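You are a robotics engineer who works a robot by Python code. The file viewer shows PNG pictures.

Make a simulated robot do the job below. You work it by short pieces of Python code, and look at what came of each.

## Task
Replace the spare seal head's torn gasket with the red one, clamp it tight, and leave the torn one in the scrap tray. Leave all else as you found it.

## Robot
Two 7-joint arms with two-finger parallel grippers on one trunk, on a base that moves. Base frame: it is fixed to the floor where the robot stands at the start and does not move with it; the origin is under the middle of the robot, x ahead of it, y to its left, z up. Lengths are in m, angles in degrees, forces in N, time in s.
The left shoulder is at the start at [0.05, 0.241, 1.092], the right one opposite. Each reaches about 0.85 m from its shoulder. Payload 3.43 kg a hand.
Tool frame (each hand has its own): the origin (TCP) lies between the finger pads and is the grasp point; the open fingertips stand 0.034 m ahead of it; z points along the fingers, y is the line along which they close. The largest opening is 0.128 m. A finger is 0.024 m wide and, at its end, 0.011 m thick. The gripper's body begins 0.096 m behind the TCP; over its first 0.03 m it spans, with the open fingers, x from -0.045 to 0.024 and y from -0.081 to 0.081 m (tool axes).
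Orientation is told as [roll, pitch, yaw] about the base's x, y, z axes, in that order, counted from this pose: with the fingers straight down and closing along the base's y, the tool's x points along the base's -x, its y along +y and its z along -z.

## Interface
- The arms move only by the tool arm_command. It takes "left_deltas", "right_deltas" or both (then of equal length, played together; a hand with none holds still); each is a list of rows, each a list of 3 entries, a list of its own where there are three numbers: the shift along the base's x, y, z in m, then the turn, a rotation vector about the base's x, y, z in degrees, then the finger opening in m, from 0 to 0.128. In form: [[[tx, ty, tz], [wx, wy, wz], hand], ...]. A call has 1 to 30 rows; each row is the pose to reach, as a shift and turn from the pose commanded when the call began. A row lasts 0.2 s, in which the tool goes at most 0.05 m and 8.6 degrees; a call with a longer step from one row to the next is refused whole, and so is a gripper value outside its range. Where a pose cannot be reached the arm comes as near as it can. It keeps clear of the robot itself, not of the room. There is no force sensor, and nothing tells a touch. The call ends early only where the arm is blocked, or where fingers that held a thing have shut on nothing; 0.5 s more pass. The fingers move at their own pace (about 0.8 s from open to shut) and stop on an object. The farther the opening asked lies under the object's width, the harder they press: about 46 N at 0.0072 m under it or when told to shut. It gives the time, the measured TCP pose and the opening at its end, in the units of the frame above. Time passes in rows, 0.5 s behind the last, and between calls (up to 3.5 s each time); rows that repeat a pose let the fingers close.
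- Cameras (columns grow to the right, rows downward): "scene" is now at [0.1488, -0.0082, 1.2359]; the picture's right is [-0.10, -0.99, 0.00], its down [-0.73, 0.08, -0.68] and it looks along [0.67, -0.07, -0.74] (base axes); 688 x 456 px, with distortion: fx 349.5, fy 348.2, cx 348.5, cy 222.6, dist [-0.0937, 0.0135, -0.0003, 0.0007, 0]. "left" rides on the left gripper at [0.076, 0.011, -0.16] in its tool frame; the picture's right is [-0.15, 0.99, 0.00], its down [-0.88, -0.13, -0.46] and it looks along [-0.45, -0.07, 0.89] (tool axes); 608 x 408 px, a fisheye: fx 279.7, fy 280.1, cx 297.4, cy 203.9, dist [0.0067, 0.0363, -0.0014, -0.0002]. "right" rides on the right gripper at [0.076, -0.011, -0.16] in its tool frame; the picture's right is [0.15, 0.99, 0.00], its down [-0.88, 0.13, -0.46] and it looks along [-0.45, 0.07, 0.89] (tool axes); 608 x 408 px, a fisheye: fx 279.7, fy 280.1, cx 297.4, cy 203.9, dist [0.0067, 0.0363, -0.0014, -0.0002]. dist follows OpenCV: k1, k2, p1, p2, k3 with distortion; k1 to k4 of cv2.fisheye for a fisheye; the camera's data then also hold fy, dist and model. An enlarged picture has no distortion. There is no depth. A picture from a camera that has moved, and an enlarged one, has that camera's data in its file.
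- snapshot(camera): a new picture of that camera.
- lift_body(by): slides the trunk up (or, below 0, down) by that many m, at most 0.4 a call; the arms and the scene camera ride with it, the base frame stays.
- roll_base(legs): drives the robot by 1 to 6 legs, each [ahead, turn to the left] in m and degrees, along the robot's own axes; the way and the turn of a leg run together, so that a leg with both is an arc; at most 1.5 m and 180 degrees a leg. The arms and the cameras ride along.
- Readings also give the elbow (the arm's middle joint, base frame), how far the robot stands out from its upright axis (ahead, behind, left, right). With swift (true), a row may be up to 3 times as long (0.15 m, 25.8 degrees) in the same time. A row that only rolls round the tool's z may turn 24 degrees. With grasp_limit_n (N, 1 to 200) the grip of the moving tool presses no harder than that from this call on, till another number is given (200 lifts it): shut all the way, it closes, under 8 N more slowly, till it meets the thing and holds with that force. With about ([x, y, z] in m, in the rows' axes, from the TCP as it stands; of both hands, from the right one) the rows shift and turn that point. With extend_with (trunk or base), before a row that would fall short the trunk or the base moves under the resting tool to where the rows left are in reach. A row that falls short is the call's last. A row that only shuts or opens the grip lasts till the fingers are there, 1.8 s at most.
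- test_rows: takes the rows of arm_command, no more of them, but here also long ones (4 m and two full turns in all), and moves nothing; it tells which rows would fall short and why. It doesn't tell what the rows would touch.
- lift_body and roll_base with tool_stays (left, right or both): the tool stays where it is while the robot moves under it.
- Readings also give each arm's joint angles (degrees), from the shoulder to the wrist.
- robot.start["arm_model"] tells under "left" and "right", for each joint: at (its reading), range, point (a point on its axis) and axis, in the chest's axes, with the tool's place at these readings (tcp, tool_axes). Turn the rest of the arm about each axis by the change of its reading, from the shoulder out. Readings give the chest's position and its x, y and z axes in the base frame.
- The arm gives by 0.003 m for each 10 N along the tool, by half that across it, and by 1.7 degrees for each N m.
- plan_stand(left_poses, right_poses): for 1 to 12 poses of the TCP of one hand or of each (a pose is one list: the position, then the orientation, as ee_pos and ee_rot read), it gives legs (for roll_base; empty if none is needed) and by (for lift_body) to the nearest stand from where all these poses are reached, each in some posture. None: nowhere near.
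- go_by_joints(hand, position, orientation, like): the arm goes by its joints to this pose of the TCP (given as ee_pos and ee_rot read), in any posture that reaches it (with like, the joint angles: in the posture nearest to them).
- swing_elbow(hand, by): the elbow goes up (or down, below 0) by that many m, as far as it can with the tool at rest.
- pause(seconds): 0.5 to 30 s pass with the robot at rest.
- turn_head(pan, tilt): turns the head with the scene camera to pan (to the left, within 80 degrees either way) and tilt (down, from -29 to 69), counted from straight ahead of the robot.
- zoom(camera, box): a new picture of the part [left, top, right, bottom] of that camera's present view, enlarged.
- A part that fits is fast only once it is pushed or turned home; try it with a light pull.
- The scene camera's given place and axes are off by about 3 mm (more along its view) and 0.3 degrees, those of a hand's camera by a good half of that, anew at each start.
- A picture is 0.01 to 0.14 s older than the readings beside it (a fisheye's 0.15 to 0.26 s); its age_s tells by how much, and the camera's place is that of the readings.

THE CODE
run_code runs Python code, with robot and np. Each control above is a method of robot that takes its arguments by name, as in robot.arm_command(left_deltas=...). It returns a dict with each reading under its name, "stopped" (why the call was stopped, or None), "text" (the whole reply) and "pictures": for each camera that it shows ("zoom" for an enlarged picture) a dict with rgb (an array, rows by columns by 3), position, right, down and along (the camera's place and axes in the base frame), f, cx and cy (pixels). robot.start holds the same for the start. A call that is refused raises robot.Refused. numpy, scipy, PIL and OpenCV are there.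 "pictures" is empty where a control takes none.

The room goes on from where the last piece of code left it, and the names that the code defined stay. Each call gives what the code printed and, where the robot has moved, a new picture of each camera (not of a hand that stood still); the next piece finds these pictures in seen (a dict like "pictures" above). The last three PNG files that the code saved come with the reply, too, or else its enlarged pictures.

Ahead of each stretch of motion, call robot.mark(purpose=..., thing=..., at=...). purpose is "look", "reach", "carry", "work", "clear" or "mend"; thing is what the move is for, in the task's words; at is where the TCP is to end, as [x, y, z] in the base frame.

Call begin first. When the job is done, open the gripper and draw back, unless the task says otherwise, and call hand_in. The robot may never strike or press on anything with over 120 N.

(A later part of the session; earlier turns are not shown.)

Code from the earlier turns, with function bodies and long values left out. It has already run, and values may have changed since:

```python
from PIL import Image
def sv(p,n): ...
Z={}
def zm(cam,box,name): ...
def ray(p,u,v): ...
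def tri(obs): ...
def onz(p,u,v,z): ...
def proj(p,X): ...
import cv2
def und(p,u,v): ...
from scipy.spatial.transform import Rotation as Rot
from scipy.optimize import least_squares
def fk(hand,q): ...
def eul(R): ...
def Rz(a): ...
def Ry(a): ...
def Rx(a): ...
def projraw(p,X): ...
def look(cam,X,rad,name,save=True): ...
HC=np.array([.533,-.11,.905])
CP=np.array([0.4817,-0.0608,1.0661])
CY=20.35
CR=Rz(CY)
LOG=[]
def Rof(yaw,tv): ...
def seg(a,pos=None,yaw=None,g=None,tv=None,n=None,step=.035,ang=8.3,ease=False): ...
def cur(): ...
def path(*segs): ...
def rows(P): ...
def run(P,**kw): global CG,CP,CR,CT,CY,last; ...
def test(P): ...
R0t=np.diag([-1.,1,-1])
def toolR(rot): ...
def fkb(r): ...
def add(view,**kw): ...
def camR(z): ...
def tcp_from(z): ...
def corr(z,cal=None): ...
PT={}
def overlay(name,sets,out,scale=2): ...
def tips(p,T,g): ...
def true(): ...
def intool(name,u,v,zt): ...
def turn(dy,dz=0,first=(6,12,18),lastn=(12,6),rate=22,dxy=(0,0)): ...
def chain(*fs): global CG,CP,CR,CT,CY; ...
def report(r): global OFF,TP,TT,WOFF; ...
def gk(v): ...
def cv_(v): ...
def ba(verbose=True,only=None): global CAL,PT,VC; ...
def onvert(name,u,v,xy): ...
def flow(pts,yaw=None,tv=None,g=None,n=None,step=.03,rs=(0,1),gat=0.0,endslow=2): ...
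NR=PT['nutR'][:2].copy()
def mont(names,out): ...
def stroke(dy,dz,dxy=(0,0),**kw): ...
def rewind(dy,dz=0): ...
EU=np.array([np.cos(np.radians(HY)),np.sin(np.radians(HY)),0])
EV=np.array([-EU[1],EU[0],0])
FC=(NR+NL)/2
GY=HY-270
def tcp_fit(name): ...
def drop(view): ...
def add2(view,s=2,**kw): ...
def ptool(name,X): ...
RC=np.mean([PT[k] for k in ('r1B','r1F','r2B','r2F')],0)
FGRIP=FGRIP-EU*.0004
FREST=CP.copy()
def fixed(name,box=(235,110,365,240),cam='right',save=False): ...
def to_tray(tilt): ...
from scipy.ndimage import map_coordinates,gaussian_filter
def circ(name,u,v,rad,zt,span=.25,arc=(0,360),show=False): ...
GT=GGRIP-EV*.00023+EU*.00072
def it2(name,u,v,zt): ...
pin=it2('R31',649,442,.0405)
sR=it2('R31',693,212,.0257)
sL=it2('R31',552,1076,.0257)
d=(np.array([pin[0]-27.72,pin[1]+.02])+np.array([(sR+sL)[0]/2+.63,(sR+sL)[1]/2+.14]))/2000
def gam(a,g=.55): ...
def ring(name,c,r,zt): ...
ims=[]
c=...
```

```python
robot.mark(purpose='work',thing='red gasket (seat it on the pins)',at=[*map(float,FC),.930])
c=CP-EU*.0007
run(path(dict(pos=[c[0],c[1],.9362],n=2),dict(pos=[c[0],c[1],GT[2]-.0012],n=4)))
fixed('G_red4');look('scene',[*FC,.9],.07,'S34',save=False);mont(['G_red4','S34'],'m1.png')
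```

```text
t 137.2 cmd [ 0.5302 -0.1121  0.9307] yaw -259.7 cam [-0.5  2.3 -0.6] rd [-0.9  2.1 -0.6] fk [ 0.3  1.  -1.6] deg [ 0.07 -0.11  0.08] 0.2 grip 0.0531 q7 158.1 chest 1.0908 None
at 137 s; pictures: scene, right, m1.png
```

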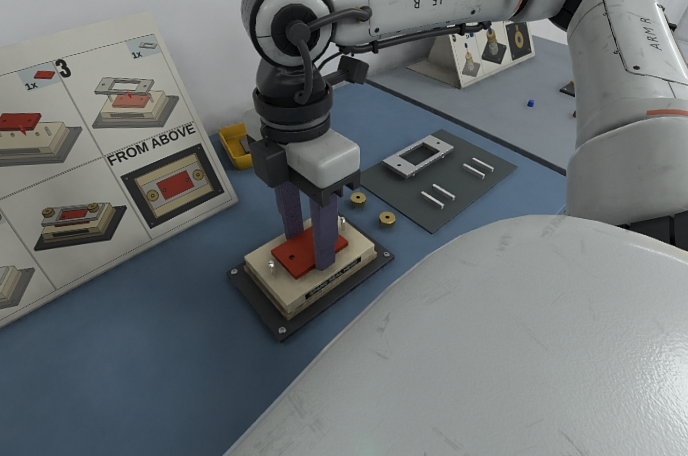

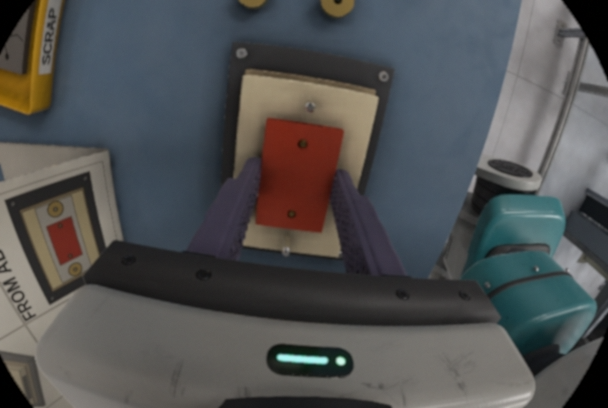

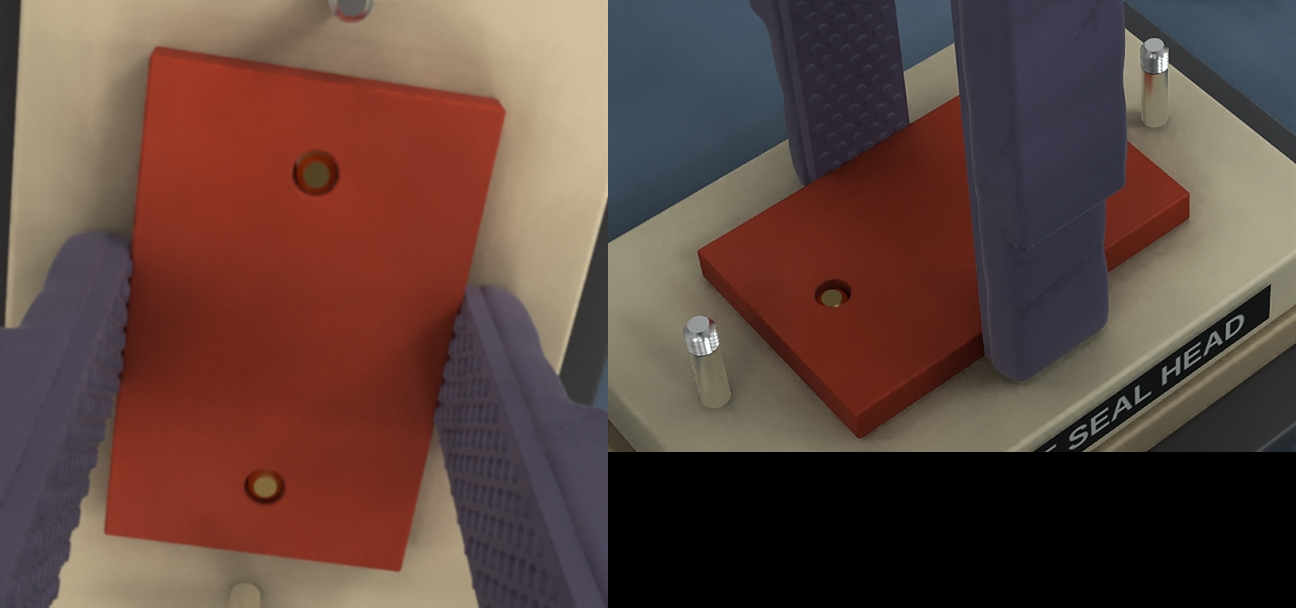

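```python
run(path(dict(pos=CP-[0,0,.002],n=2),dict(pos=CP,n=1),dict(g=.072,n=1)))
fixed('G_red5');look('scene',[*FC,.9],.07,'S35',save=False);mont(['G_red5','S35'],'m1.png')
robot.mark(purpose='reach',thing='clamp frame',at=[float(RC[0]),float(RC[1]),.902])
x,y=CP[:2];c=FREST[:2]
run(flow([[x,y,.958],[x+.006,y-.016,.978],[.58,-.23,.985],[c[0]-.006,c[1]+.015,.96],[*c,.93],[*c,FREST[2]]],yaw=GY,endslow=3))
FB=(205,70,385,265)
fixed('F_open',FB);look('scene',HC,.09,'S36h');look('scene',[*RC[:2],.872],.085,'S36',save=False);mont(['F_open','S36'],'m2.png')
def holes(n,zt=.0265):
    p,T=tcp_from(Z[n]);return [circ(n,*proj(corr(n),p+T@np.array([s*.056,0,zt])),.0035,zt,span=.35) for s in (1,-1)]
for n in ('R25','R26','F_open'): print(n,holes(n))
```

```text
t 138.4 cmd [ 0.5302 -0.1121  0.9307] yaw -259.7 cam [-0.9  2.4 -0.9] rd [-1.3  2.3 -1. ] fk [-0.1  1.5 -1.6] deg [ 0.   -0.1   0.08] 0.2 grip 0.0722 q7 158.2 chest 1.0908 None
t 142.0 cmd [ 0.6469 -0.3951  0.9034] yaw -260.0 cam [-0.8  2.2 -2.7] rd [ 0.4  0.1 -0.8] fk [-1.1  0.6  0. ] deg [-0.01 -0.08 -0.14] -0.05 grip 0.0722 q7 99.8 chest 1.0922 None
R25 [(array([55.8 , -0.27,  3.33]), 0.03), (array([-57.38,  -0.06,   3.24]), 0.05)]
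R26 [(array([55.59, -0.23,  3.33]), 0.03), (array([-58.29,  -0.11,   3.26]), 0.05)]
F_open [(array([55.73, -1.48,  3.34]), 0.03), (array([-56.95,  -1.14,   3.28]), 0.04)]
at 142 s; pictures: scene, right, m1.png, S36h.png, m2.png
```

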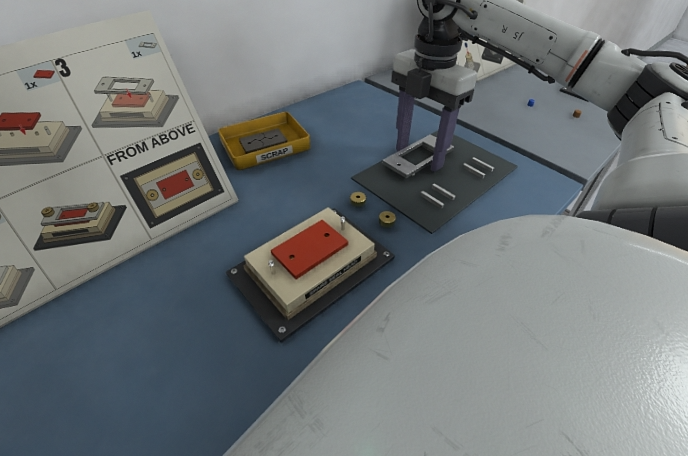

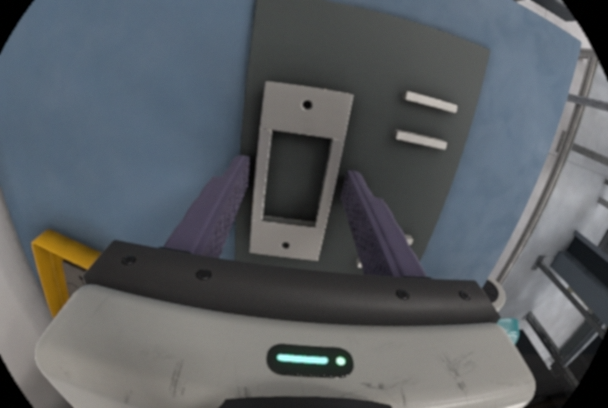

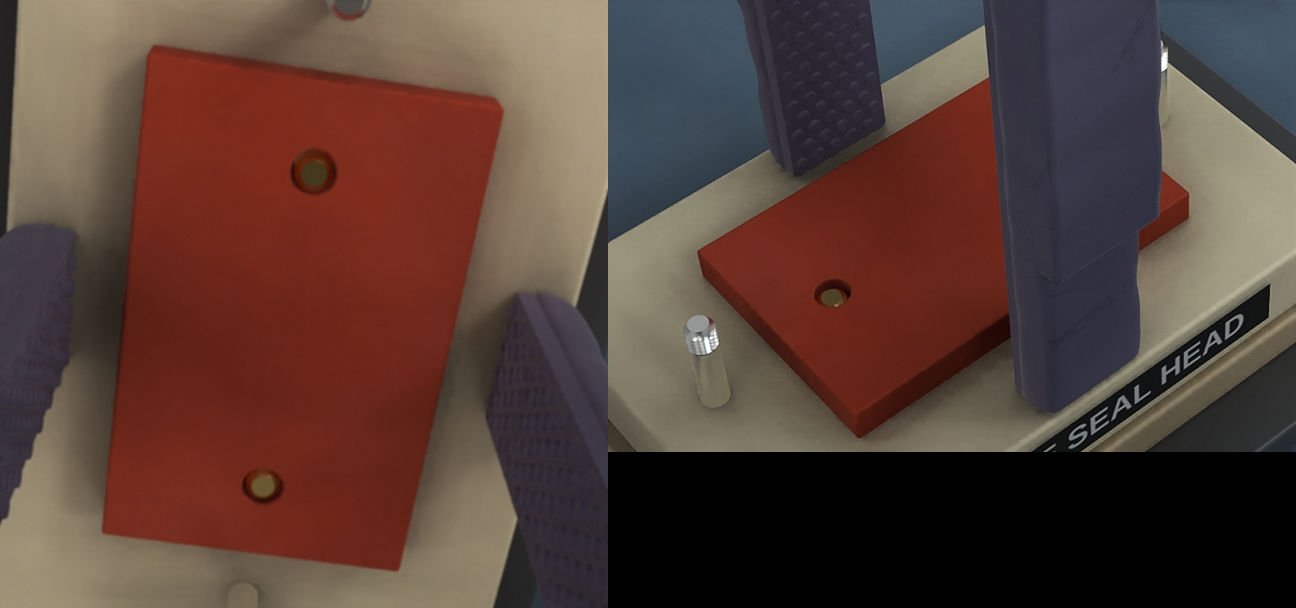

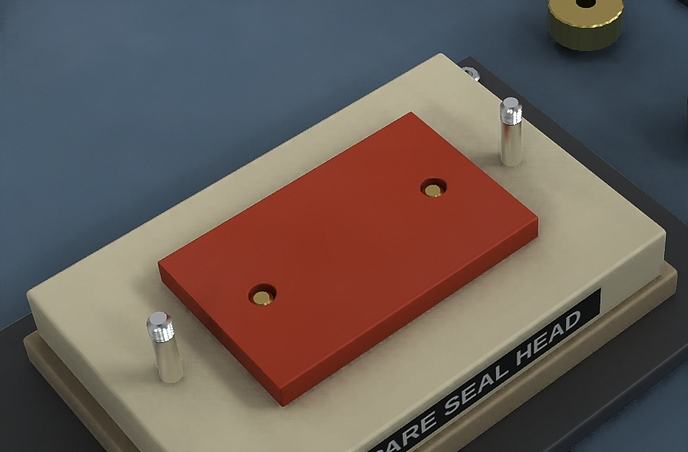

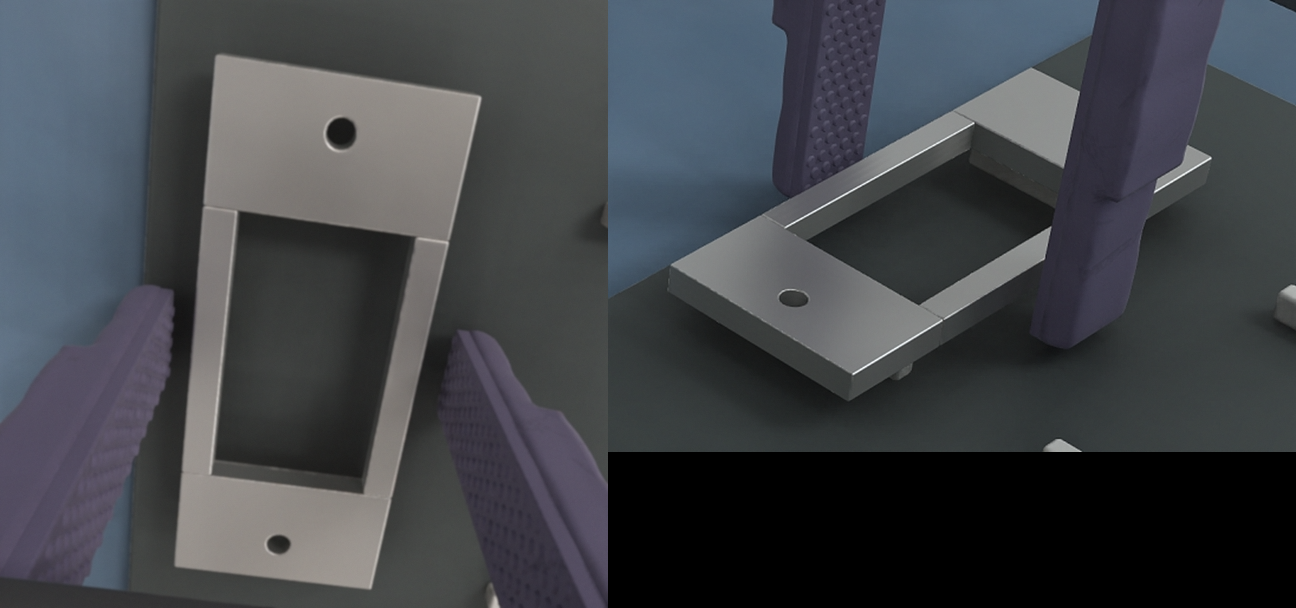

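```python
run(path(dict(pos=CP+EU*.001,g=.064,n=1),dict(g=0,n=1)),grasp_limit_n=35)
fixed('F1',FB);h=holes('F1');print(h)
robot.mark(purpose='carry',thing='clamp frame (onto the studs)',at=[*map(float,FC),.9355])
x,y=CP[:2];c=FGRIP[:2]+[0,.0002]
run(flow([[x,y,.93],[x-.012,y+.03,.97],[.57,-.21,.99],[c[0]+.005,c[1]-.012,.983],[*c,.97],[*c,FGRIP[2]+.0165]],endslow=3))
fixed('F2',FB);print(holes('F2'));overlay('F2',[],'a.png');fixed('F2R',(280,85,340,155),save=True);look('scene',[*FC,.915],.085,'S37')
pass
```

```text
t 143.2 cmd [ 0.6478 -0.3949  0.9034] yaw -260.0 cam [-0.9  1.  -0.9] rd [ 0.5  0.6 -0.5] fk [-1.3  1.5  1. ] deg [-0.06 -0.06 -0.06] -0.05 grip 0.0573 q7 99.9 chest 1.0922 None
[(array([56.52, -0.4 ,  3.37]), 0.02), (array([-56.59,  -0.07,   3.3 ]), 0.03)]
t 146.8 cmd [ 0.5307 -0.112   0.9529] yaw -260.0 cam [-2.1  1.2 -1.4] rd [ 0.2  1.  -1.4] fk [-0.5  1.1  0. ] deg [-0.    0.06 -0.08] -0.15 grip 0.0573 q7 156.8 chest 1.0932 None
[(array([56.5 , -0.41,  3.36]), 0.06), (array([-5.662e+01, -3.000e-02,  3.370e+00]), 0.07)]
at 147 s; pictures: scene, right, a.png, F2R.png, S37.png
```

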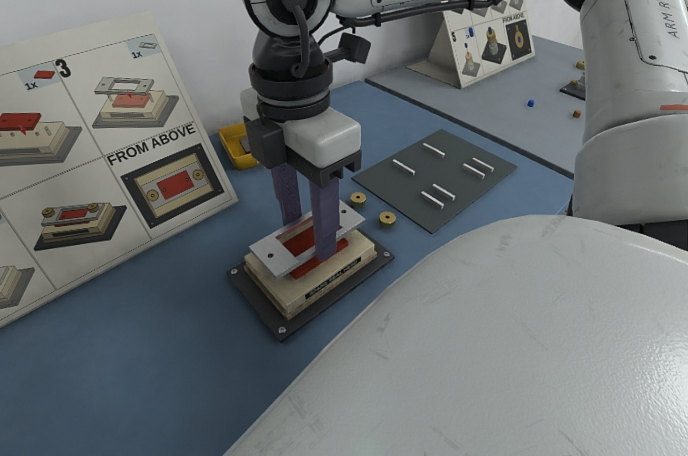

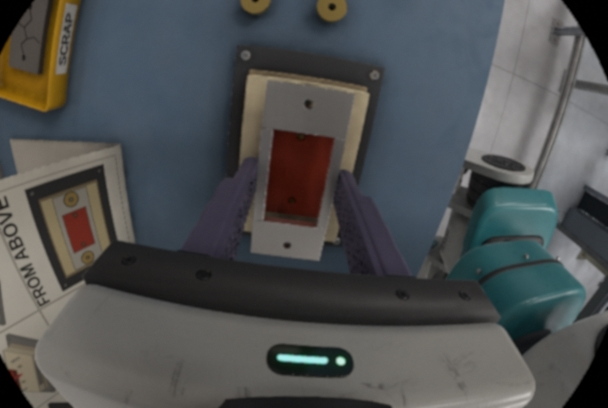

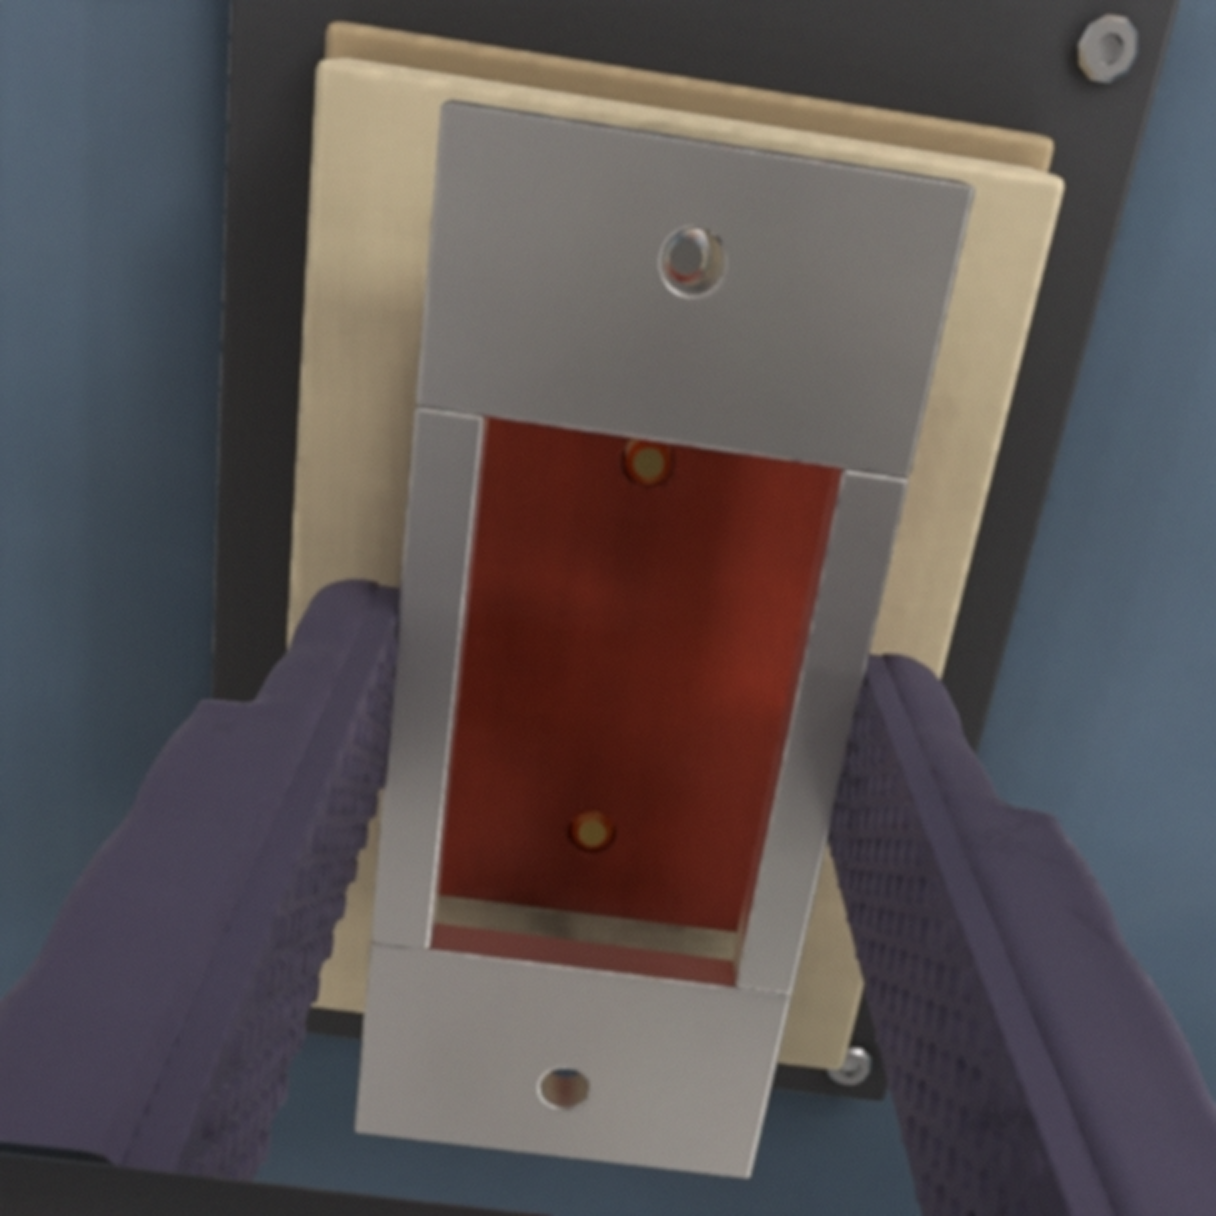

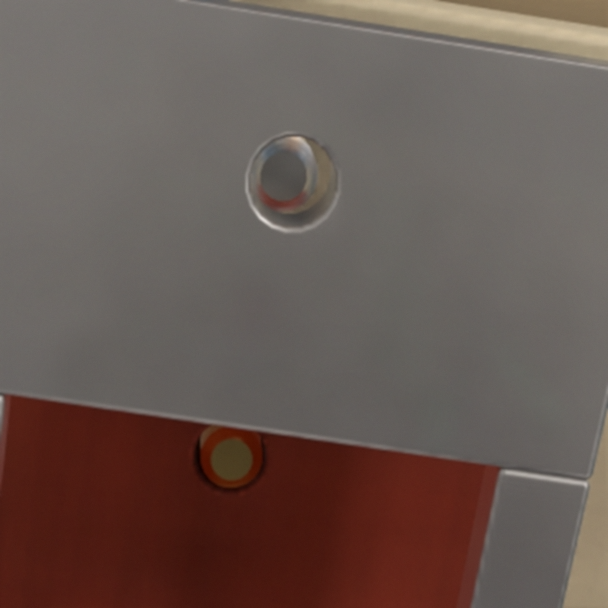

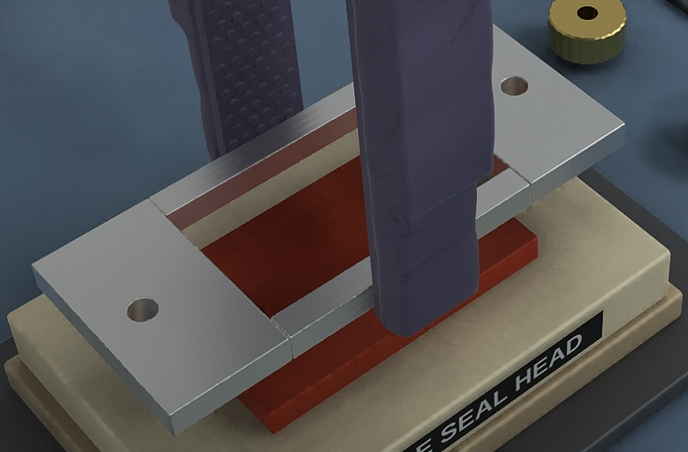

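```python
for zp in (.050,.0515,.053,.0545):
    print(zp,circ('F2R',231,458,.002,zp)[0],circ('F2',295.5,415.5,.002,zp)[0],circ('F2R',283,175,.002,zp-.015,span=.15)[0],np.round(intool('F2R',283,175,zp-.015)*1000,2))
print(circ('F2R',293,182,.0034,.0265))
```

```text
0.05 [28.07 -0.66  2.01] [-27.24  -0.65   2.1 ] [55.85 -0.75  1.98] [55.89 -0.77 35.  ]
0.0515 [27.72 -0.58  2.03] [-28.    -0.58   2.12] [55.68 -0.67  1.99] [55.72 -0.69 36.5 ]
0.053 [27.37 -0.51  2.04] [-28.74  -0.51   2.13] [55.52 -0.59  2.  ] [55.56 -0.61 38.  ]
0.0545 [27.02 -0.43  2.05] [-29.48  -0.43   2.14] [55.35 -0.51  2.02] [55.39 -0.53 39.5 ]
(array([56.44, -0.42,  3.58]), 0.05)
at 147 s; pictures: none, as the robot has not moved
```

```python
c=CP+EV*.00125+EU*.0002
run(path(dict(pos=c-[0,0,.002],yaw=CY-.12,n=2),dict(pos=c-[0,0,.0105],n=4)))
zoff=lambda:float(np.mean([LOG[-1][2][2],LOG[-1][5][2],LOG[-1][6][2]]))
print(zoff())
if zoff()<.0005:
    run(path(dict(pos=[c[0],c[1],.9328],n=3)))
fixed('F3',FB);fixed('F3R',(280,85,340,155));look('scene',[*FC,.905],.085,'S38',save=False);mont(['F3','F3R','S38'],'m1.png')
```

```text
t 148.2 cmd [ 0.5306 -0.1107  0.9424] yaw -260.1 cam [-0.6  2.1 -1.7] rd [-0.   1.1 -0.6] fk [-0.2  1.4  0.8] deg [-0.03 -0.05  0.12] 0.07 grip 0.0573 q7 157.2 chest 1.0932 None
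-0.0005039192026847772
t 149.0 cmd [ 0.5306 -0.1107  0.9328] yaw -260.1 cam [-0.8  1.1  2. ] rd [ 0.6 -1.   2.7] fk [-0.1  1.4  3.6] deg [-0.1  -0.07  0.07] 0.07 grip 0.0573 q7 157.4 chest 1.0934 None
at 149 s; pictures: scene, right, m1.png
```

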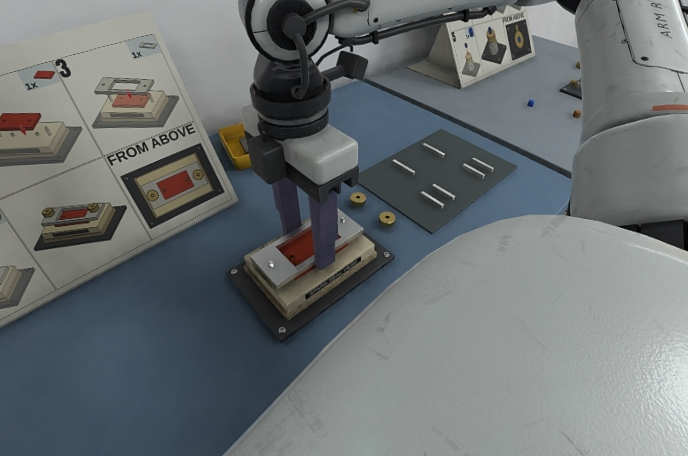

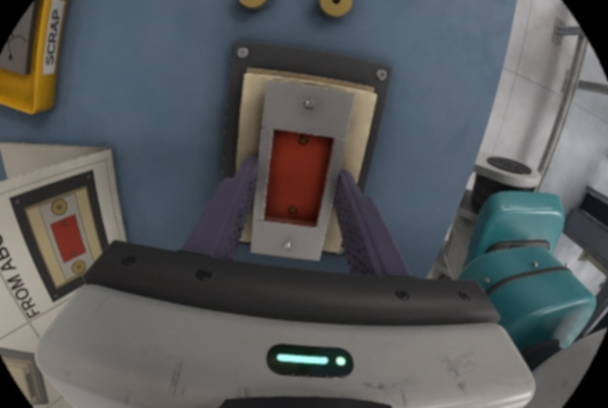

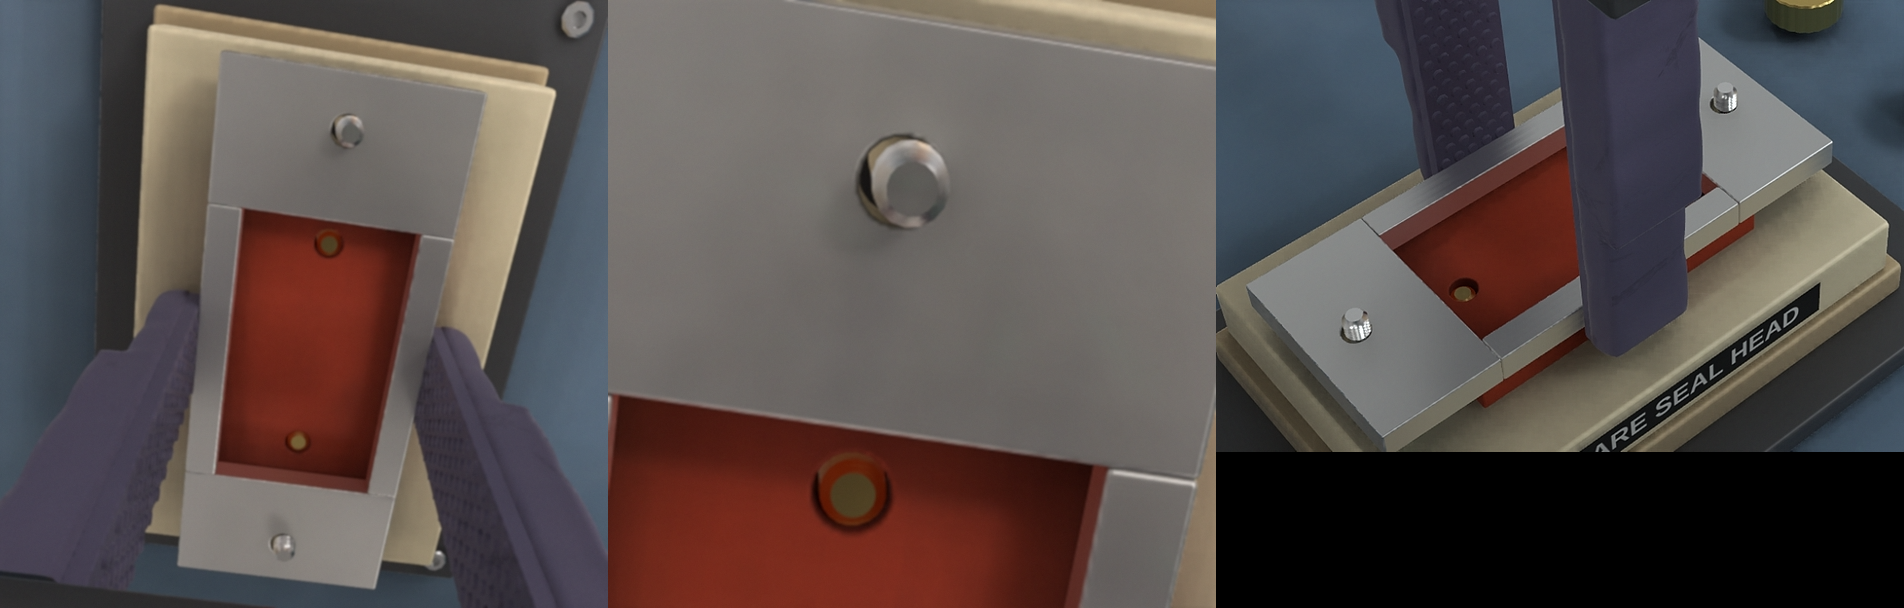

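```python
def circw(name,X,rad,span=.25,arc=(0,360)):
    """level circle in the base frame"""
    z=Z[name];cam=corr(z);im=gaussian_filter(z['rgb'].astype(float),(1,1,0));zt=X[2]
    c=np.array(X[:2],float);an=np.radians(np.linspace(arc[0],arc[1],72,endpoint=False));D=np.stack([np.cos(an),np.sin(an)],1);r=rad
    for it in range(4):
        rr=r*np.linspace(1-span,1+span,41);E=[]
        for d in D:
            q=proj(cam,np.c_[c+rr[:,None]*d,np.full(len(rr),zt)])
            s=np.stack([map_coordinates(im[...,k],[q[:,1],q[:,0]],order=1) for k in range(3)],1)
            g=np.linalg.norm(np.gradient(gaussian_filter(s,(1.5,0)),axis=0),axis=1);E.append(c+rr[np.argmax(g)]*d)
        E=np.array(E);s=least_squares(lambda a:(np.linalg.norm(E*1000-a[:2],axis=1)-a[2]),np.r_[c,r]*1000,loss='cauchy',f_scale=.08);c=s.x[:2]/1000;r=s.x[2]/1000;span*=.7
    return np.round(s.x,2),round(float(np.median(abs(s.fun))),2)
look('scene',[.575,-.242,.872],.06,'S39n',save=False)
nr=circw('S39n',[.545,-.2475,.8727],.0033,.6);nl=circw('S39n',[.606,-.2345,.8727],.0033,.6);print(nr,nl)
assert nr[1]<.1 and abs(nr[0][2]-3.3)<.4
robot.mark(purpose='clear',thing='clamp frame',at=[*map(float,FC),.96])
run(path(dict(pos=CP+[0,0,.003],n=1),dict(g=.07,n=1)))
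c=nr[0][:2]/1000+[.0003,-.0012];x,y=CP[:2]
robot.mark(purpose='reach',thing='right thumb nut',at=[*map(float,c),.896])
run(flow([[x,y,.96],[x+.002,y-.02,.978],[.54,-.20,.975],[c[0],c[1]+.005,.95],[*c,.925],[*c,.8962]],yaw=-80,rs=(.12,.97),g=.04,gat=.35,endslow=3))
NB=(262,148,330,216)
fixed('N1',NB);look('scene',HC,.1,'S40h',save=False);mont(['N1','S40h'],'m1.png')
def nut(n,zt=.023,guess=(0,0)):
    p,T=tcp_from(Z[n]);a=circ(n,*proj(corr(n),p+T@np.array([*guess,zt])),.0033,zt,span=.7)
    return circ(n,*proj(corr(n),p+T@np.array([*a[0][:2]/1000,zt])),.0033,zt,span=.3)
for n in ('R5','R6','R8','R9','R10','R11','R13','R17','R18','R19','N1'): print(n,nut(n))
```

```text
(array([ 544.38, -246.55,    3.29]), 0.03) (array([ 605.62, -233.71,    3.28]), 0.03)
t 149.9 cmd [ 0.5306 -0.1107  0.9358] yaw -260.1 cam [-0.9  1.2 -1. ] rd [ 0.5 -1.  -0.4] fk [0.  1.3 0.6] deg [-0.09 -0.05  0.07] 0.07 grip 0.0701 q7 157.4 chest 1.0932 None
t 155.5 cmd [ 0.5447 -0.2478  0.8962] yaw -80.0 cam [ 0.5  0.6 -1.6] rd [ 1.3 -0.7 -1.4] fk [ 1.4  1.1 -1. ] deg [ 0.11 -0.01  0.01] 0.0 grip 0.0392 q7 -45.0 chest 1.0899 None
R5 (array([-0.56, -0.32,  3.27]), 0.02)
R6 (array([-0.4 , -0.36,  3.25]), 0.02)
R8 (array([ 0.32, -0.4 ,  3.25]), 0.02)
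R9 (array([-0.22, -0.33,  3.25]), 0.02)
R10 (array([-0.35, -0.31,  3.25]), 0.02)
R11 (array([-0.08, -0.36,  3.28]), 0.02)
R13 (array([-0.12, -0.29,  3.28]), 0.01)
R17 (array([-0.58, -0.24,  3.27]), 0.02)
R18 (array([-0.33, -0.34,  3.28]), 0.02)
R19 (array([-0.4 , -0.29,  3.29]), 0.02)
N1 (array([-1.49, -1.1 ,  3.32]), 0.02)
at 156 s; pictures: scene, right, m1.png
```

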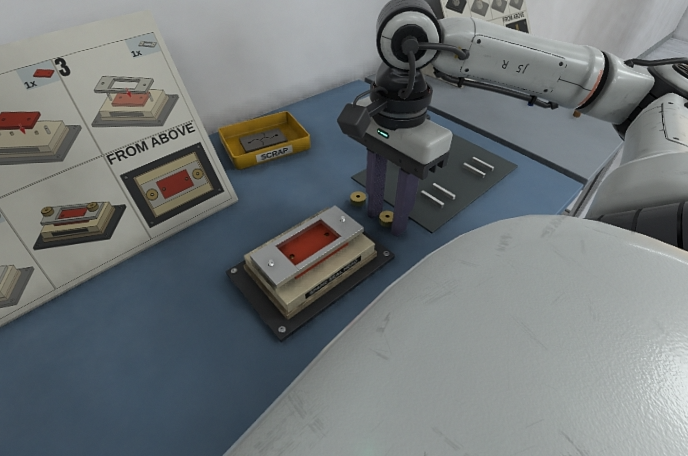

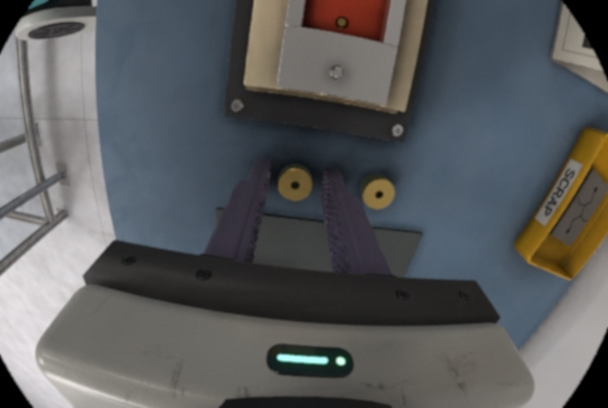

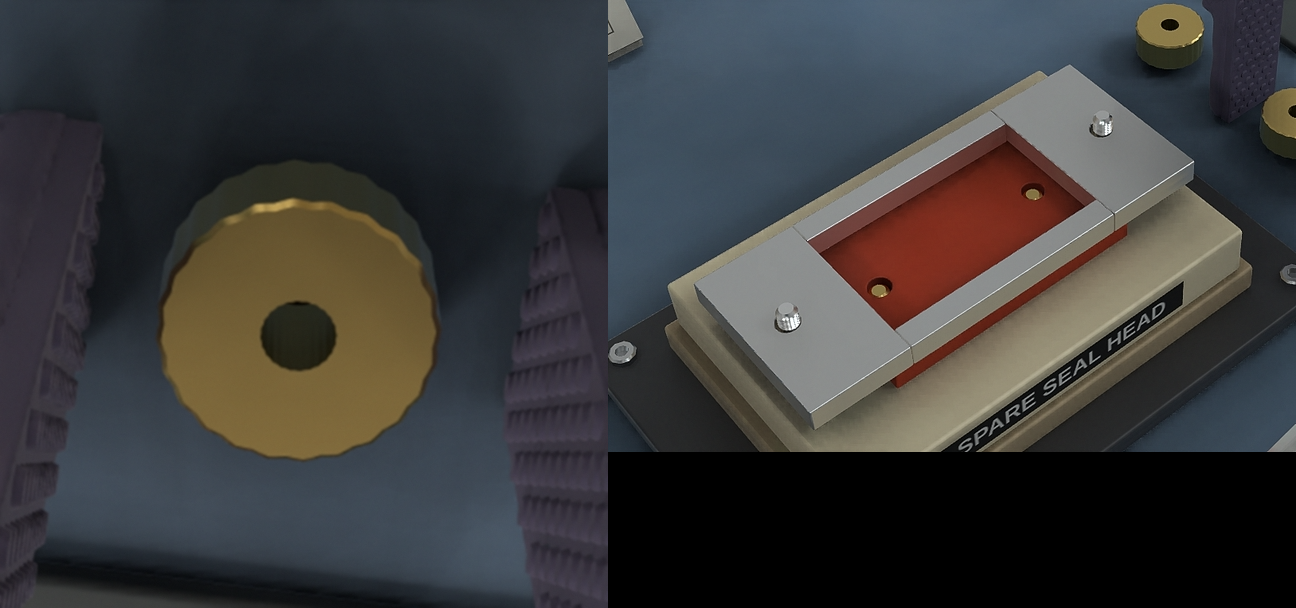

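```python
def tshift(dx,dy): return (CR@R0t)@np.array([dx,dy,0])/1000
run(path(dict(pos=CP+tshift(-.8,-.8)+[0,0,.0005],g=.033,n=1),dict(g=0,n=1)),grasp_limit_n=200)
fixed('N2',NB);print(nut('N2'))
robot.mark(purpose='carry',thing='right thumb nut (onto its stud)',at=[*map(float,NR),.951])
x,y=CP[:2];c=np.array([.5399,-.1668])
run(flow([[x,y,.925],[x,y+.005,.955],[c[0]+.002,c[1]-.035,.975],[*c,.968],[*c,.9562]],yaw=35,rs=(.06,.9),endslow=3))
fixed('N3',NB);print(nut('N3'))
look('right',HC,.11,'R41',save=False);look('scene',[*NR,.925],.05,'S41',save=False);overlay('R41',[],'a.png');mont(['S10','S41'],'m1.png')
```

```text
t 156.4 cmd [ 0.544  -0.2487  0.8967] yaw -80.0 cam [ 1.1  1.6 -2.2] rd [ 1.9  0.3 -2. ] fk [ 1.8  2.  -2. ] deg [ 0.1  -0.01 -0.06] 0.0 grip 0.0237 q7 -45.0 chest 1.0899 None
(array([-1.07, -0.24,  3.33]), 0.02)
t 160.2 cmd [ 0.5399 -0.1668  0.9562] yaw 35.0 cam [-0.7  2.1 -0.7] rd [-0.1  1.  -0.8] fk [-0.3  1.5 -1.3] deg [ 0.32 -0.09 -0.17] -0.1 grip 0.0237 q7 -145.2 chest 1.0903 None
(array([-1.07, -0.24,  3.33]), 0.02)
at 160 s; pictures: scene, right, a.png, m1.png
```

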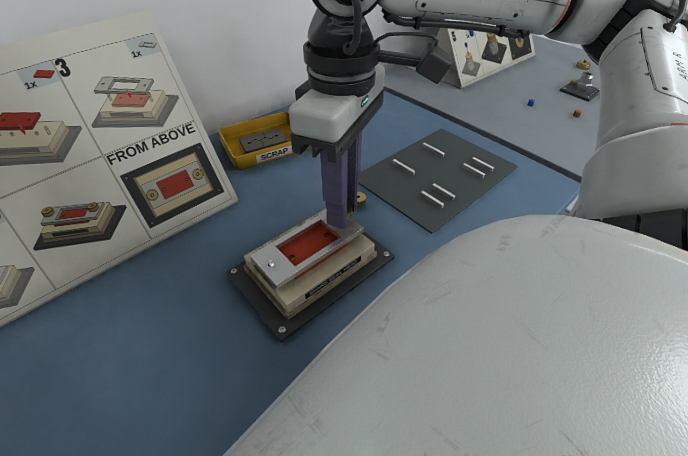

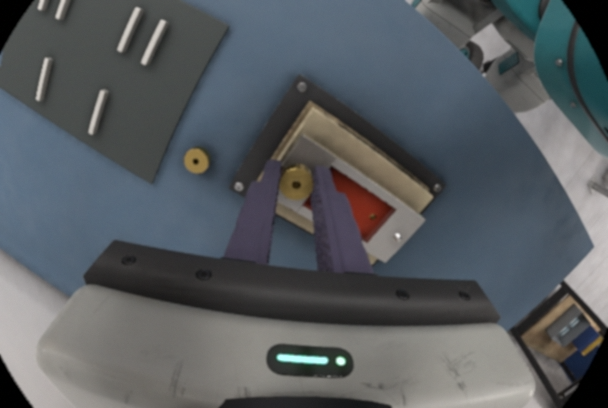

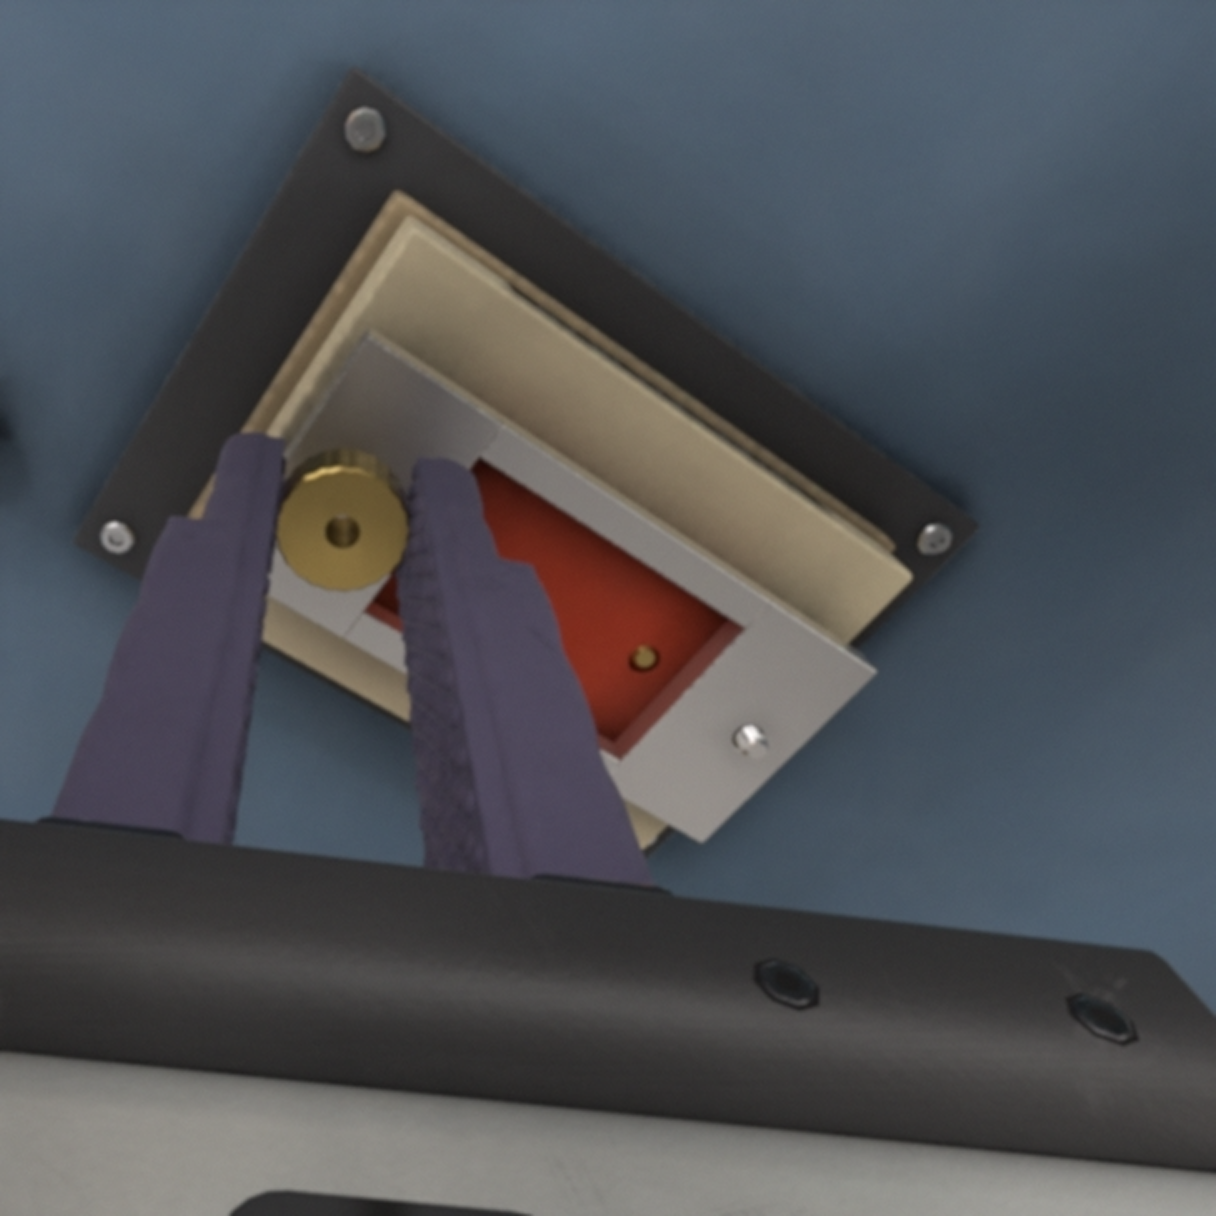

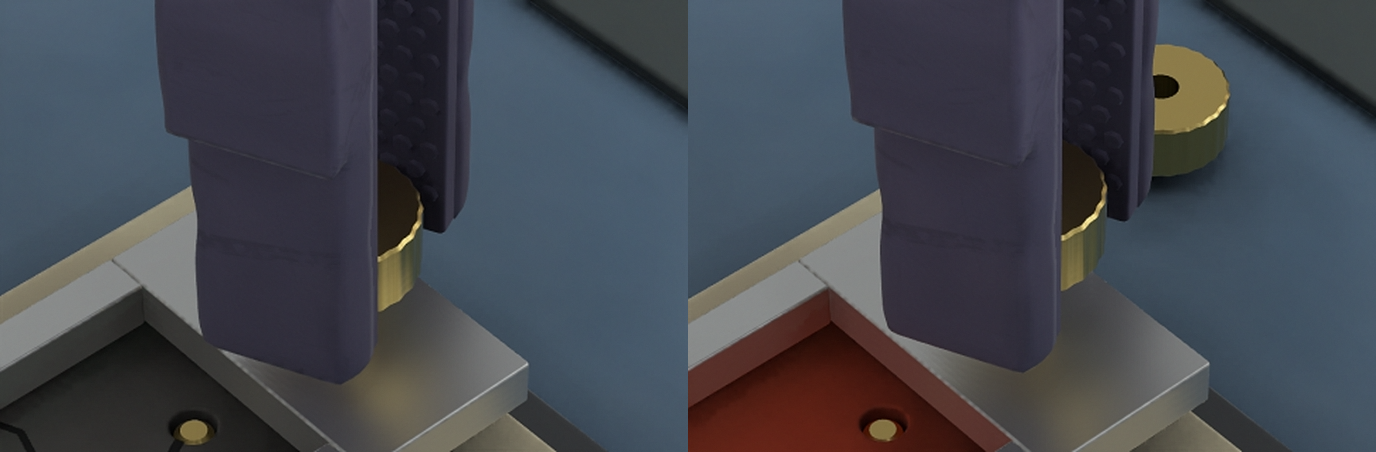

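```python
def pnp(name,s=2,**kw):
    z=Z[name];p,T=tcp_from(z);cam=corr(z);X=np.array([PT[k] for k in kw]);U=(np.array(list(kw.values()),float)+.5)/s-.5
    f=lambda a,X:Rot.from_rotvec(np.radians(a[3:])).apply(X-p)+p+a[:3]/1000
    r=least_squares(lambda a:np.r_[(proj(cam,f(a,X))-U).ravel()/.5,a[:3]/1.5,a[3:]/.15],np.zeros(6))
    print('res',np.round(r.fun[:-6]*.5,1),'corr',np.round(r.x,2))
    return lambda Xw:np.round(T.T@(f(r.x,Xw)-p)*1000,2)
g=pnp('R41',sFR=(365,129),sFL=(934,539),sBR=(116,537),pinL=(645,657),fFR=(368,334),fFL=(877,672),fBL=(703,843))
print(g(PT['studR']),g(PT['nutR']),nut('N3',.0212))
for n,zs in (('S10',[.9282]),('S11',[.9325]),('S41',[.932,.933,.934])):
    for zz in zs: print(n,zz,circw(n,[*NR,zz],.0122,.15,arc=(185,290)))
```

```text
res [ 0.   0.3  1.   0.7 -0.3  0.4 -0.1  0.9 -0.  -0.2 -0.1 -1.2 -0.4 -0.9] corr [ 0.56  0.65  1.23 -0.02  0.01 -0.2 ]
[-0.11 -1.19 38.87] [-0.31 -1.02 29.45] (array([-0.31, -0.34,  3.3 ]), 0.02)
S10 0.9282 (array([ 539.  , -166.77,   11.34]), 0.12)
S11 0.9325 (array([ 538.98, -166.42,   11.35]), 0.11)
S41 0.932 (array([ 540.  , -166.31,   11.51]), 0.09)
S41 0.933 (array([ 539.11, -165.75,   11.51]), 0.11)
S41 0.934 (array([ 538.11, -165.23,   11.43]), 0.1)
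at 160 s; pictures: none, as the robot has not moved
```

```python
c=CP+tshift(-.2,-.9)
run(path(dict(pos=c-[0,0,.001],n=1),dict(pos=c-[0,0,.0068],n=4)))
fixed('N4',NB);print(nut('N4'));look('scene',[*NR,.925],.05,'S42',save=False);look('right',[*NR,.926],.04,'R42',save=False);mont(['S10','S42'],'m1.png');mont(['R10','R42'],'m2.png')
```

```text
t 161.3 cmd [ 0.5406 -0.1674  0.9494] yaw 35.0 cam [-1.5  0.3  0.3] rd [-0.3  1.6  2.5] fk [-0.7  1.4  1.1] deg [ 0.02 -0.08 -0.23] -0.2 grip 0.0237 q7 -145.3 chest 1.0904 None
(array([-1.02, -0.24,  3.31]), 0.02)
at 161 s; pictures: scene, right, m1.png, m2.png
```

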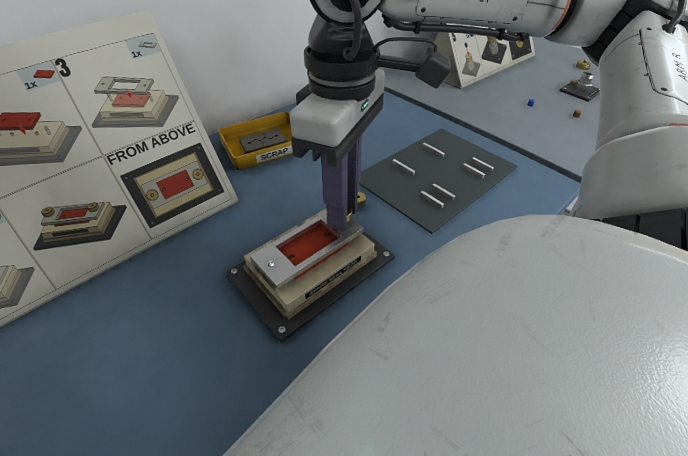

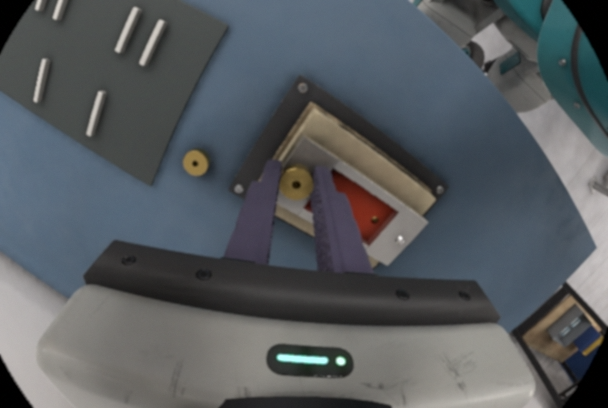

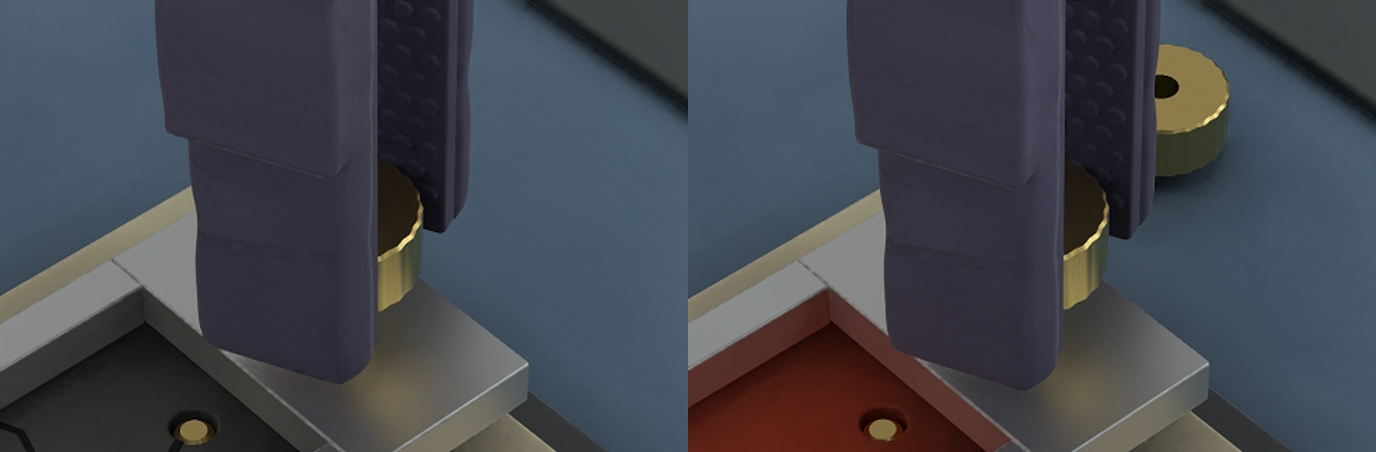

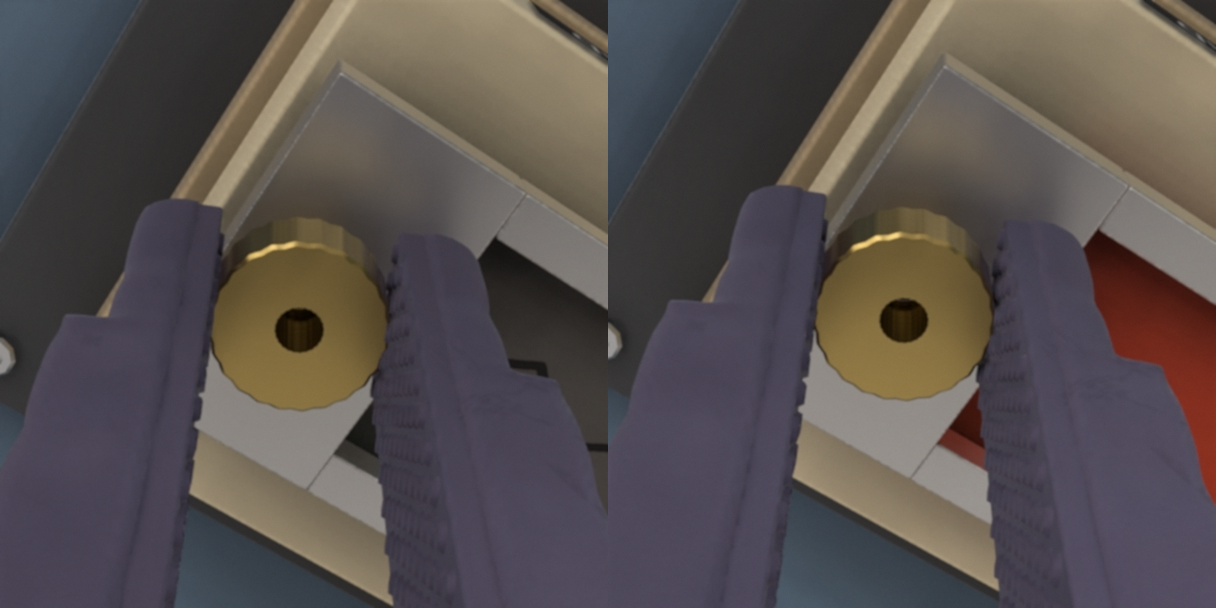

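```python
robot.mark(purpose='work',thing='right thumb nut (screw down)',at=[*map(float,NR),.947])
run(turn(-315,-.0009,first=(6,12,18),lastn=(12,5),rate=23.5,dxy=(-.0006,.0002)))
fixed('N5',NB);look('scene',[*NR,.925],.05,'S43',save=False)
run(path(dict(pos=CP+[0,0,.0048],n=2)))
fixed('N6',NB);look('scene',[*NR,.925],.05,'S44',save=False);mont(['S43','S44'],'m1.png');mont(['N4','N5','N6'],'m2.png')
```

```text
t 165.1 cmd [ 0.54   -0.1672  0.9485] yaw -280.0 cam [-0.2  1.6  1.6] rd [0.1 0.4 1.6] fk [0.1 1.3 1.4] deg [0.06 0.07 0.  ] -0.1 grip 0.0237 q7 167.5 chest 1.0902 None
t 165.7 cmd [ 0.54   -0.1672  0.9533] yaw -280.0 cam [-0.1  1.5 -3.3] rd [ 0.1  0.4 -3.2] fk [ 0.8  1.  -2.8] deg [ 0.04  0.08 -0.07] -0.1 grip 0.0237 q7 167.8 chest 1.0904 None
at 166 s; pictures: scene, right, m1.png, m2.png
```

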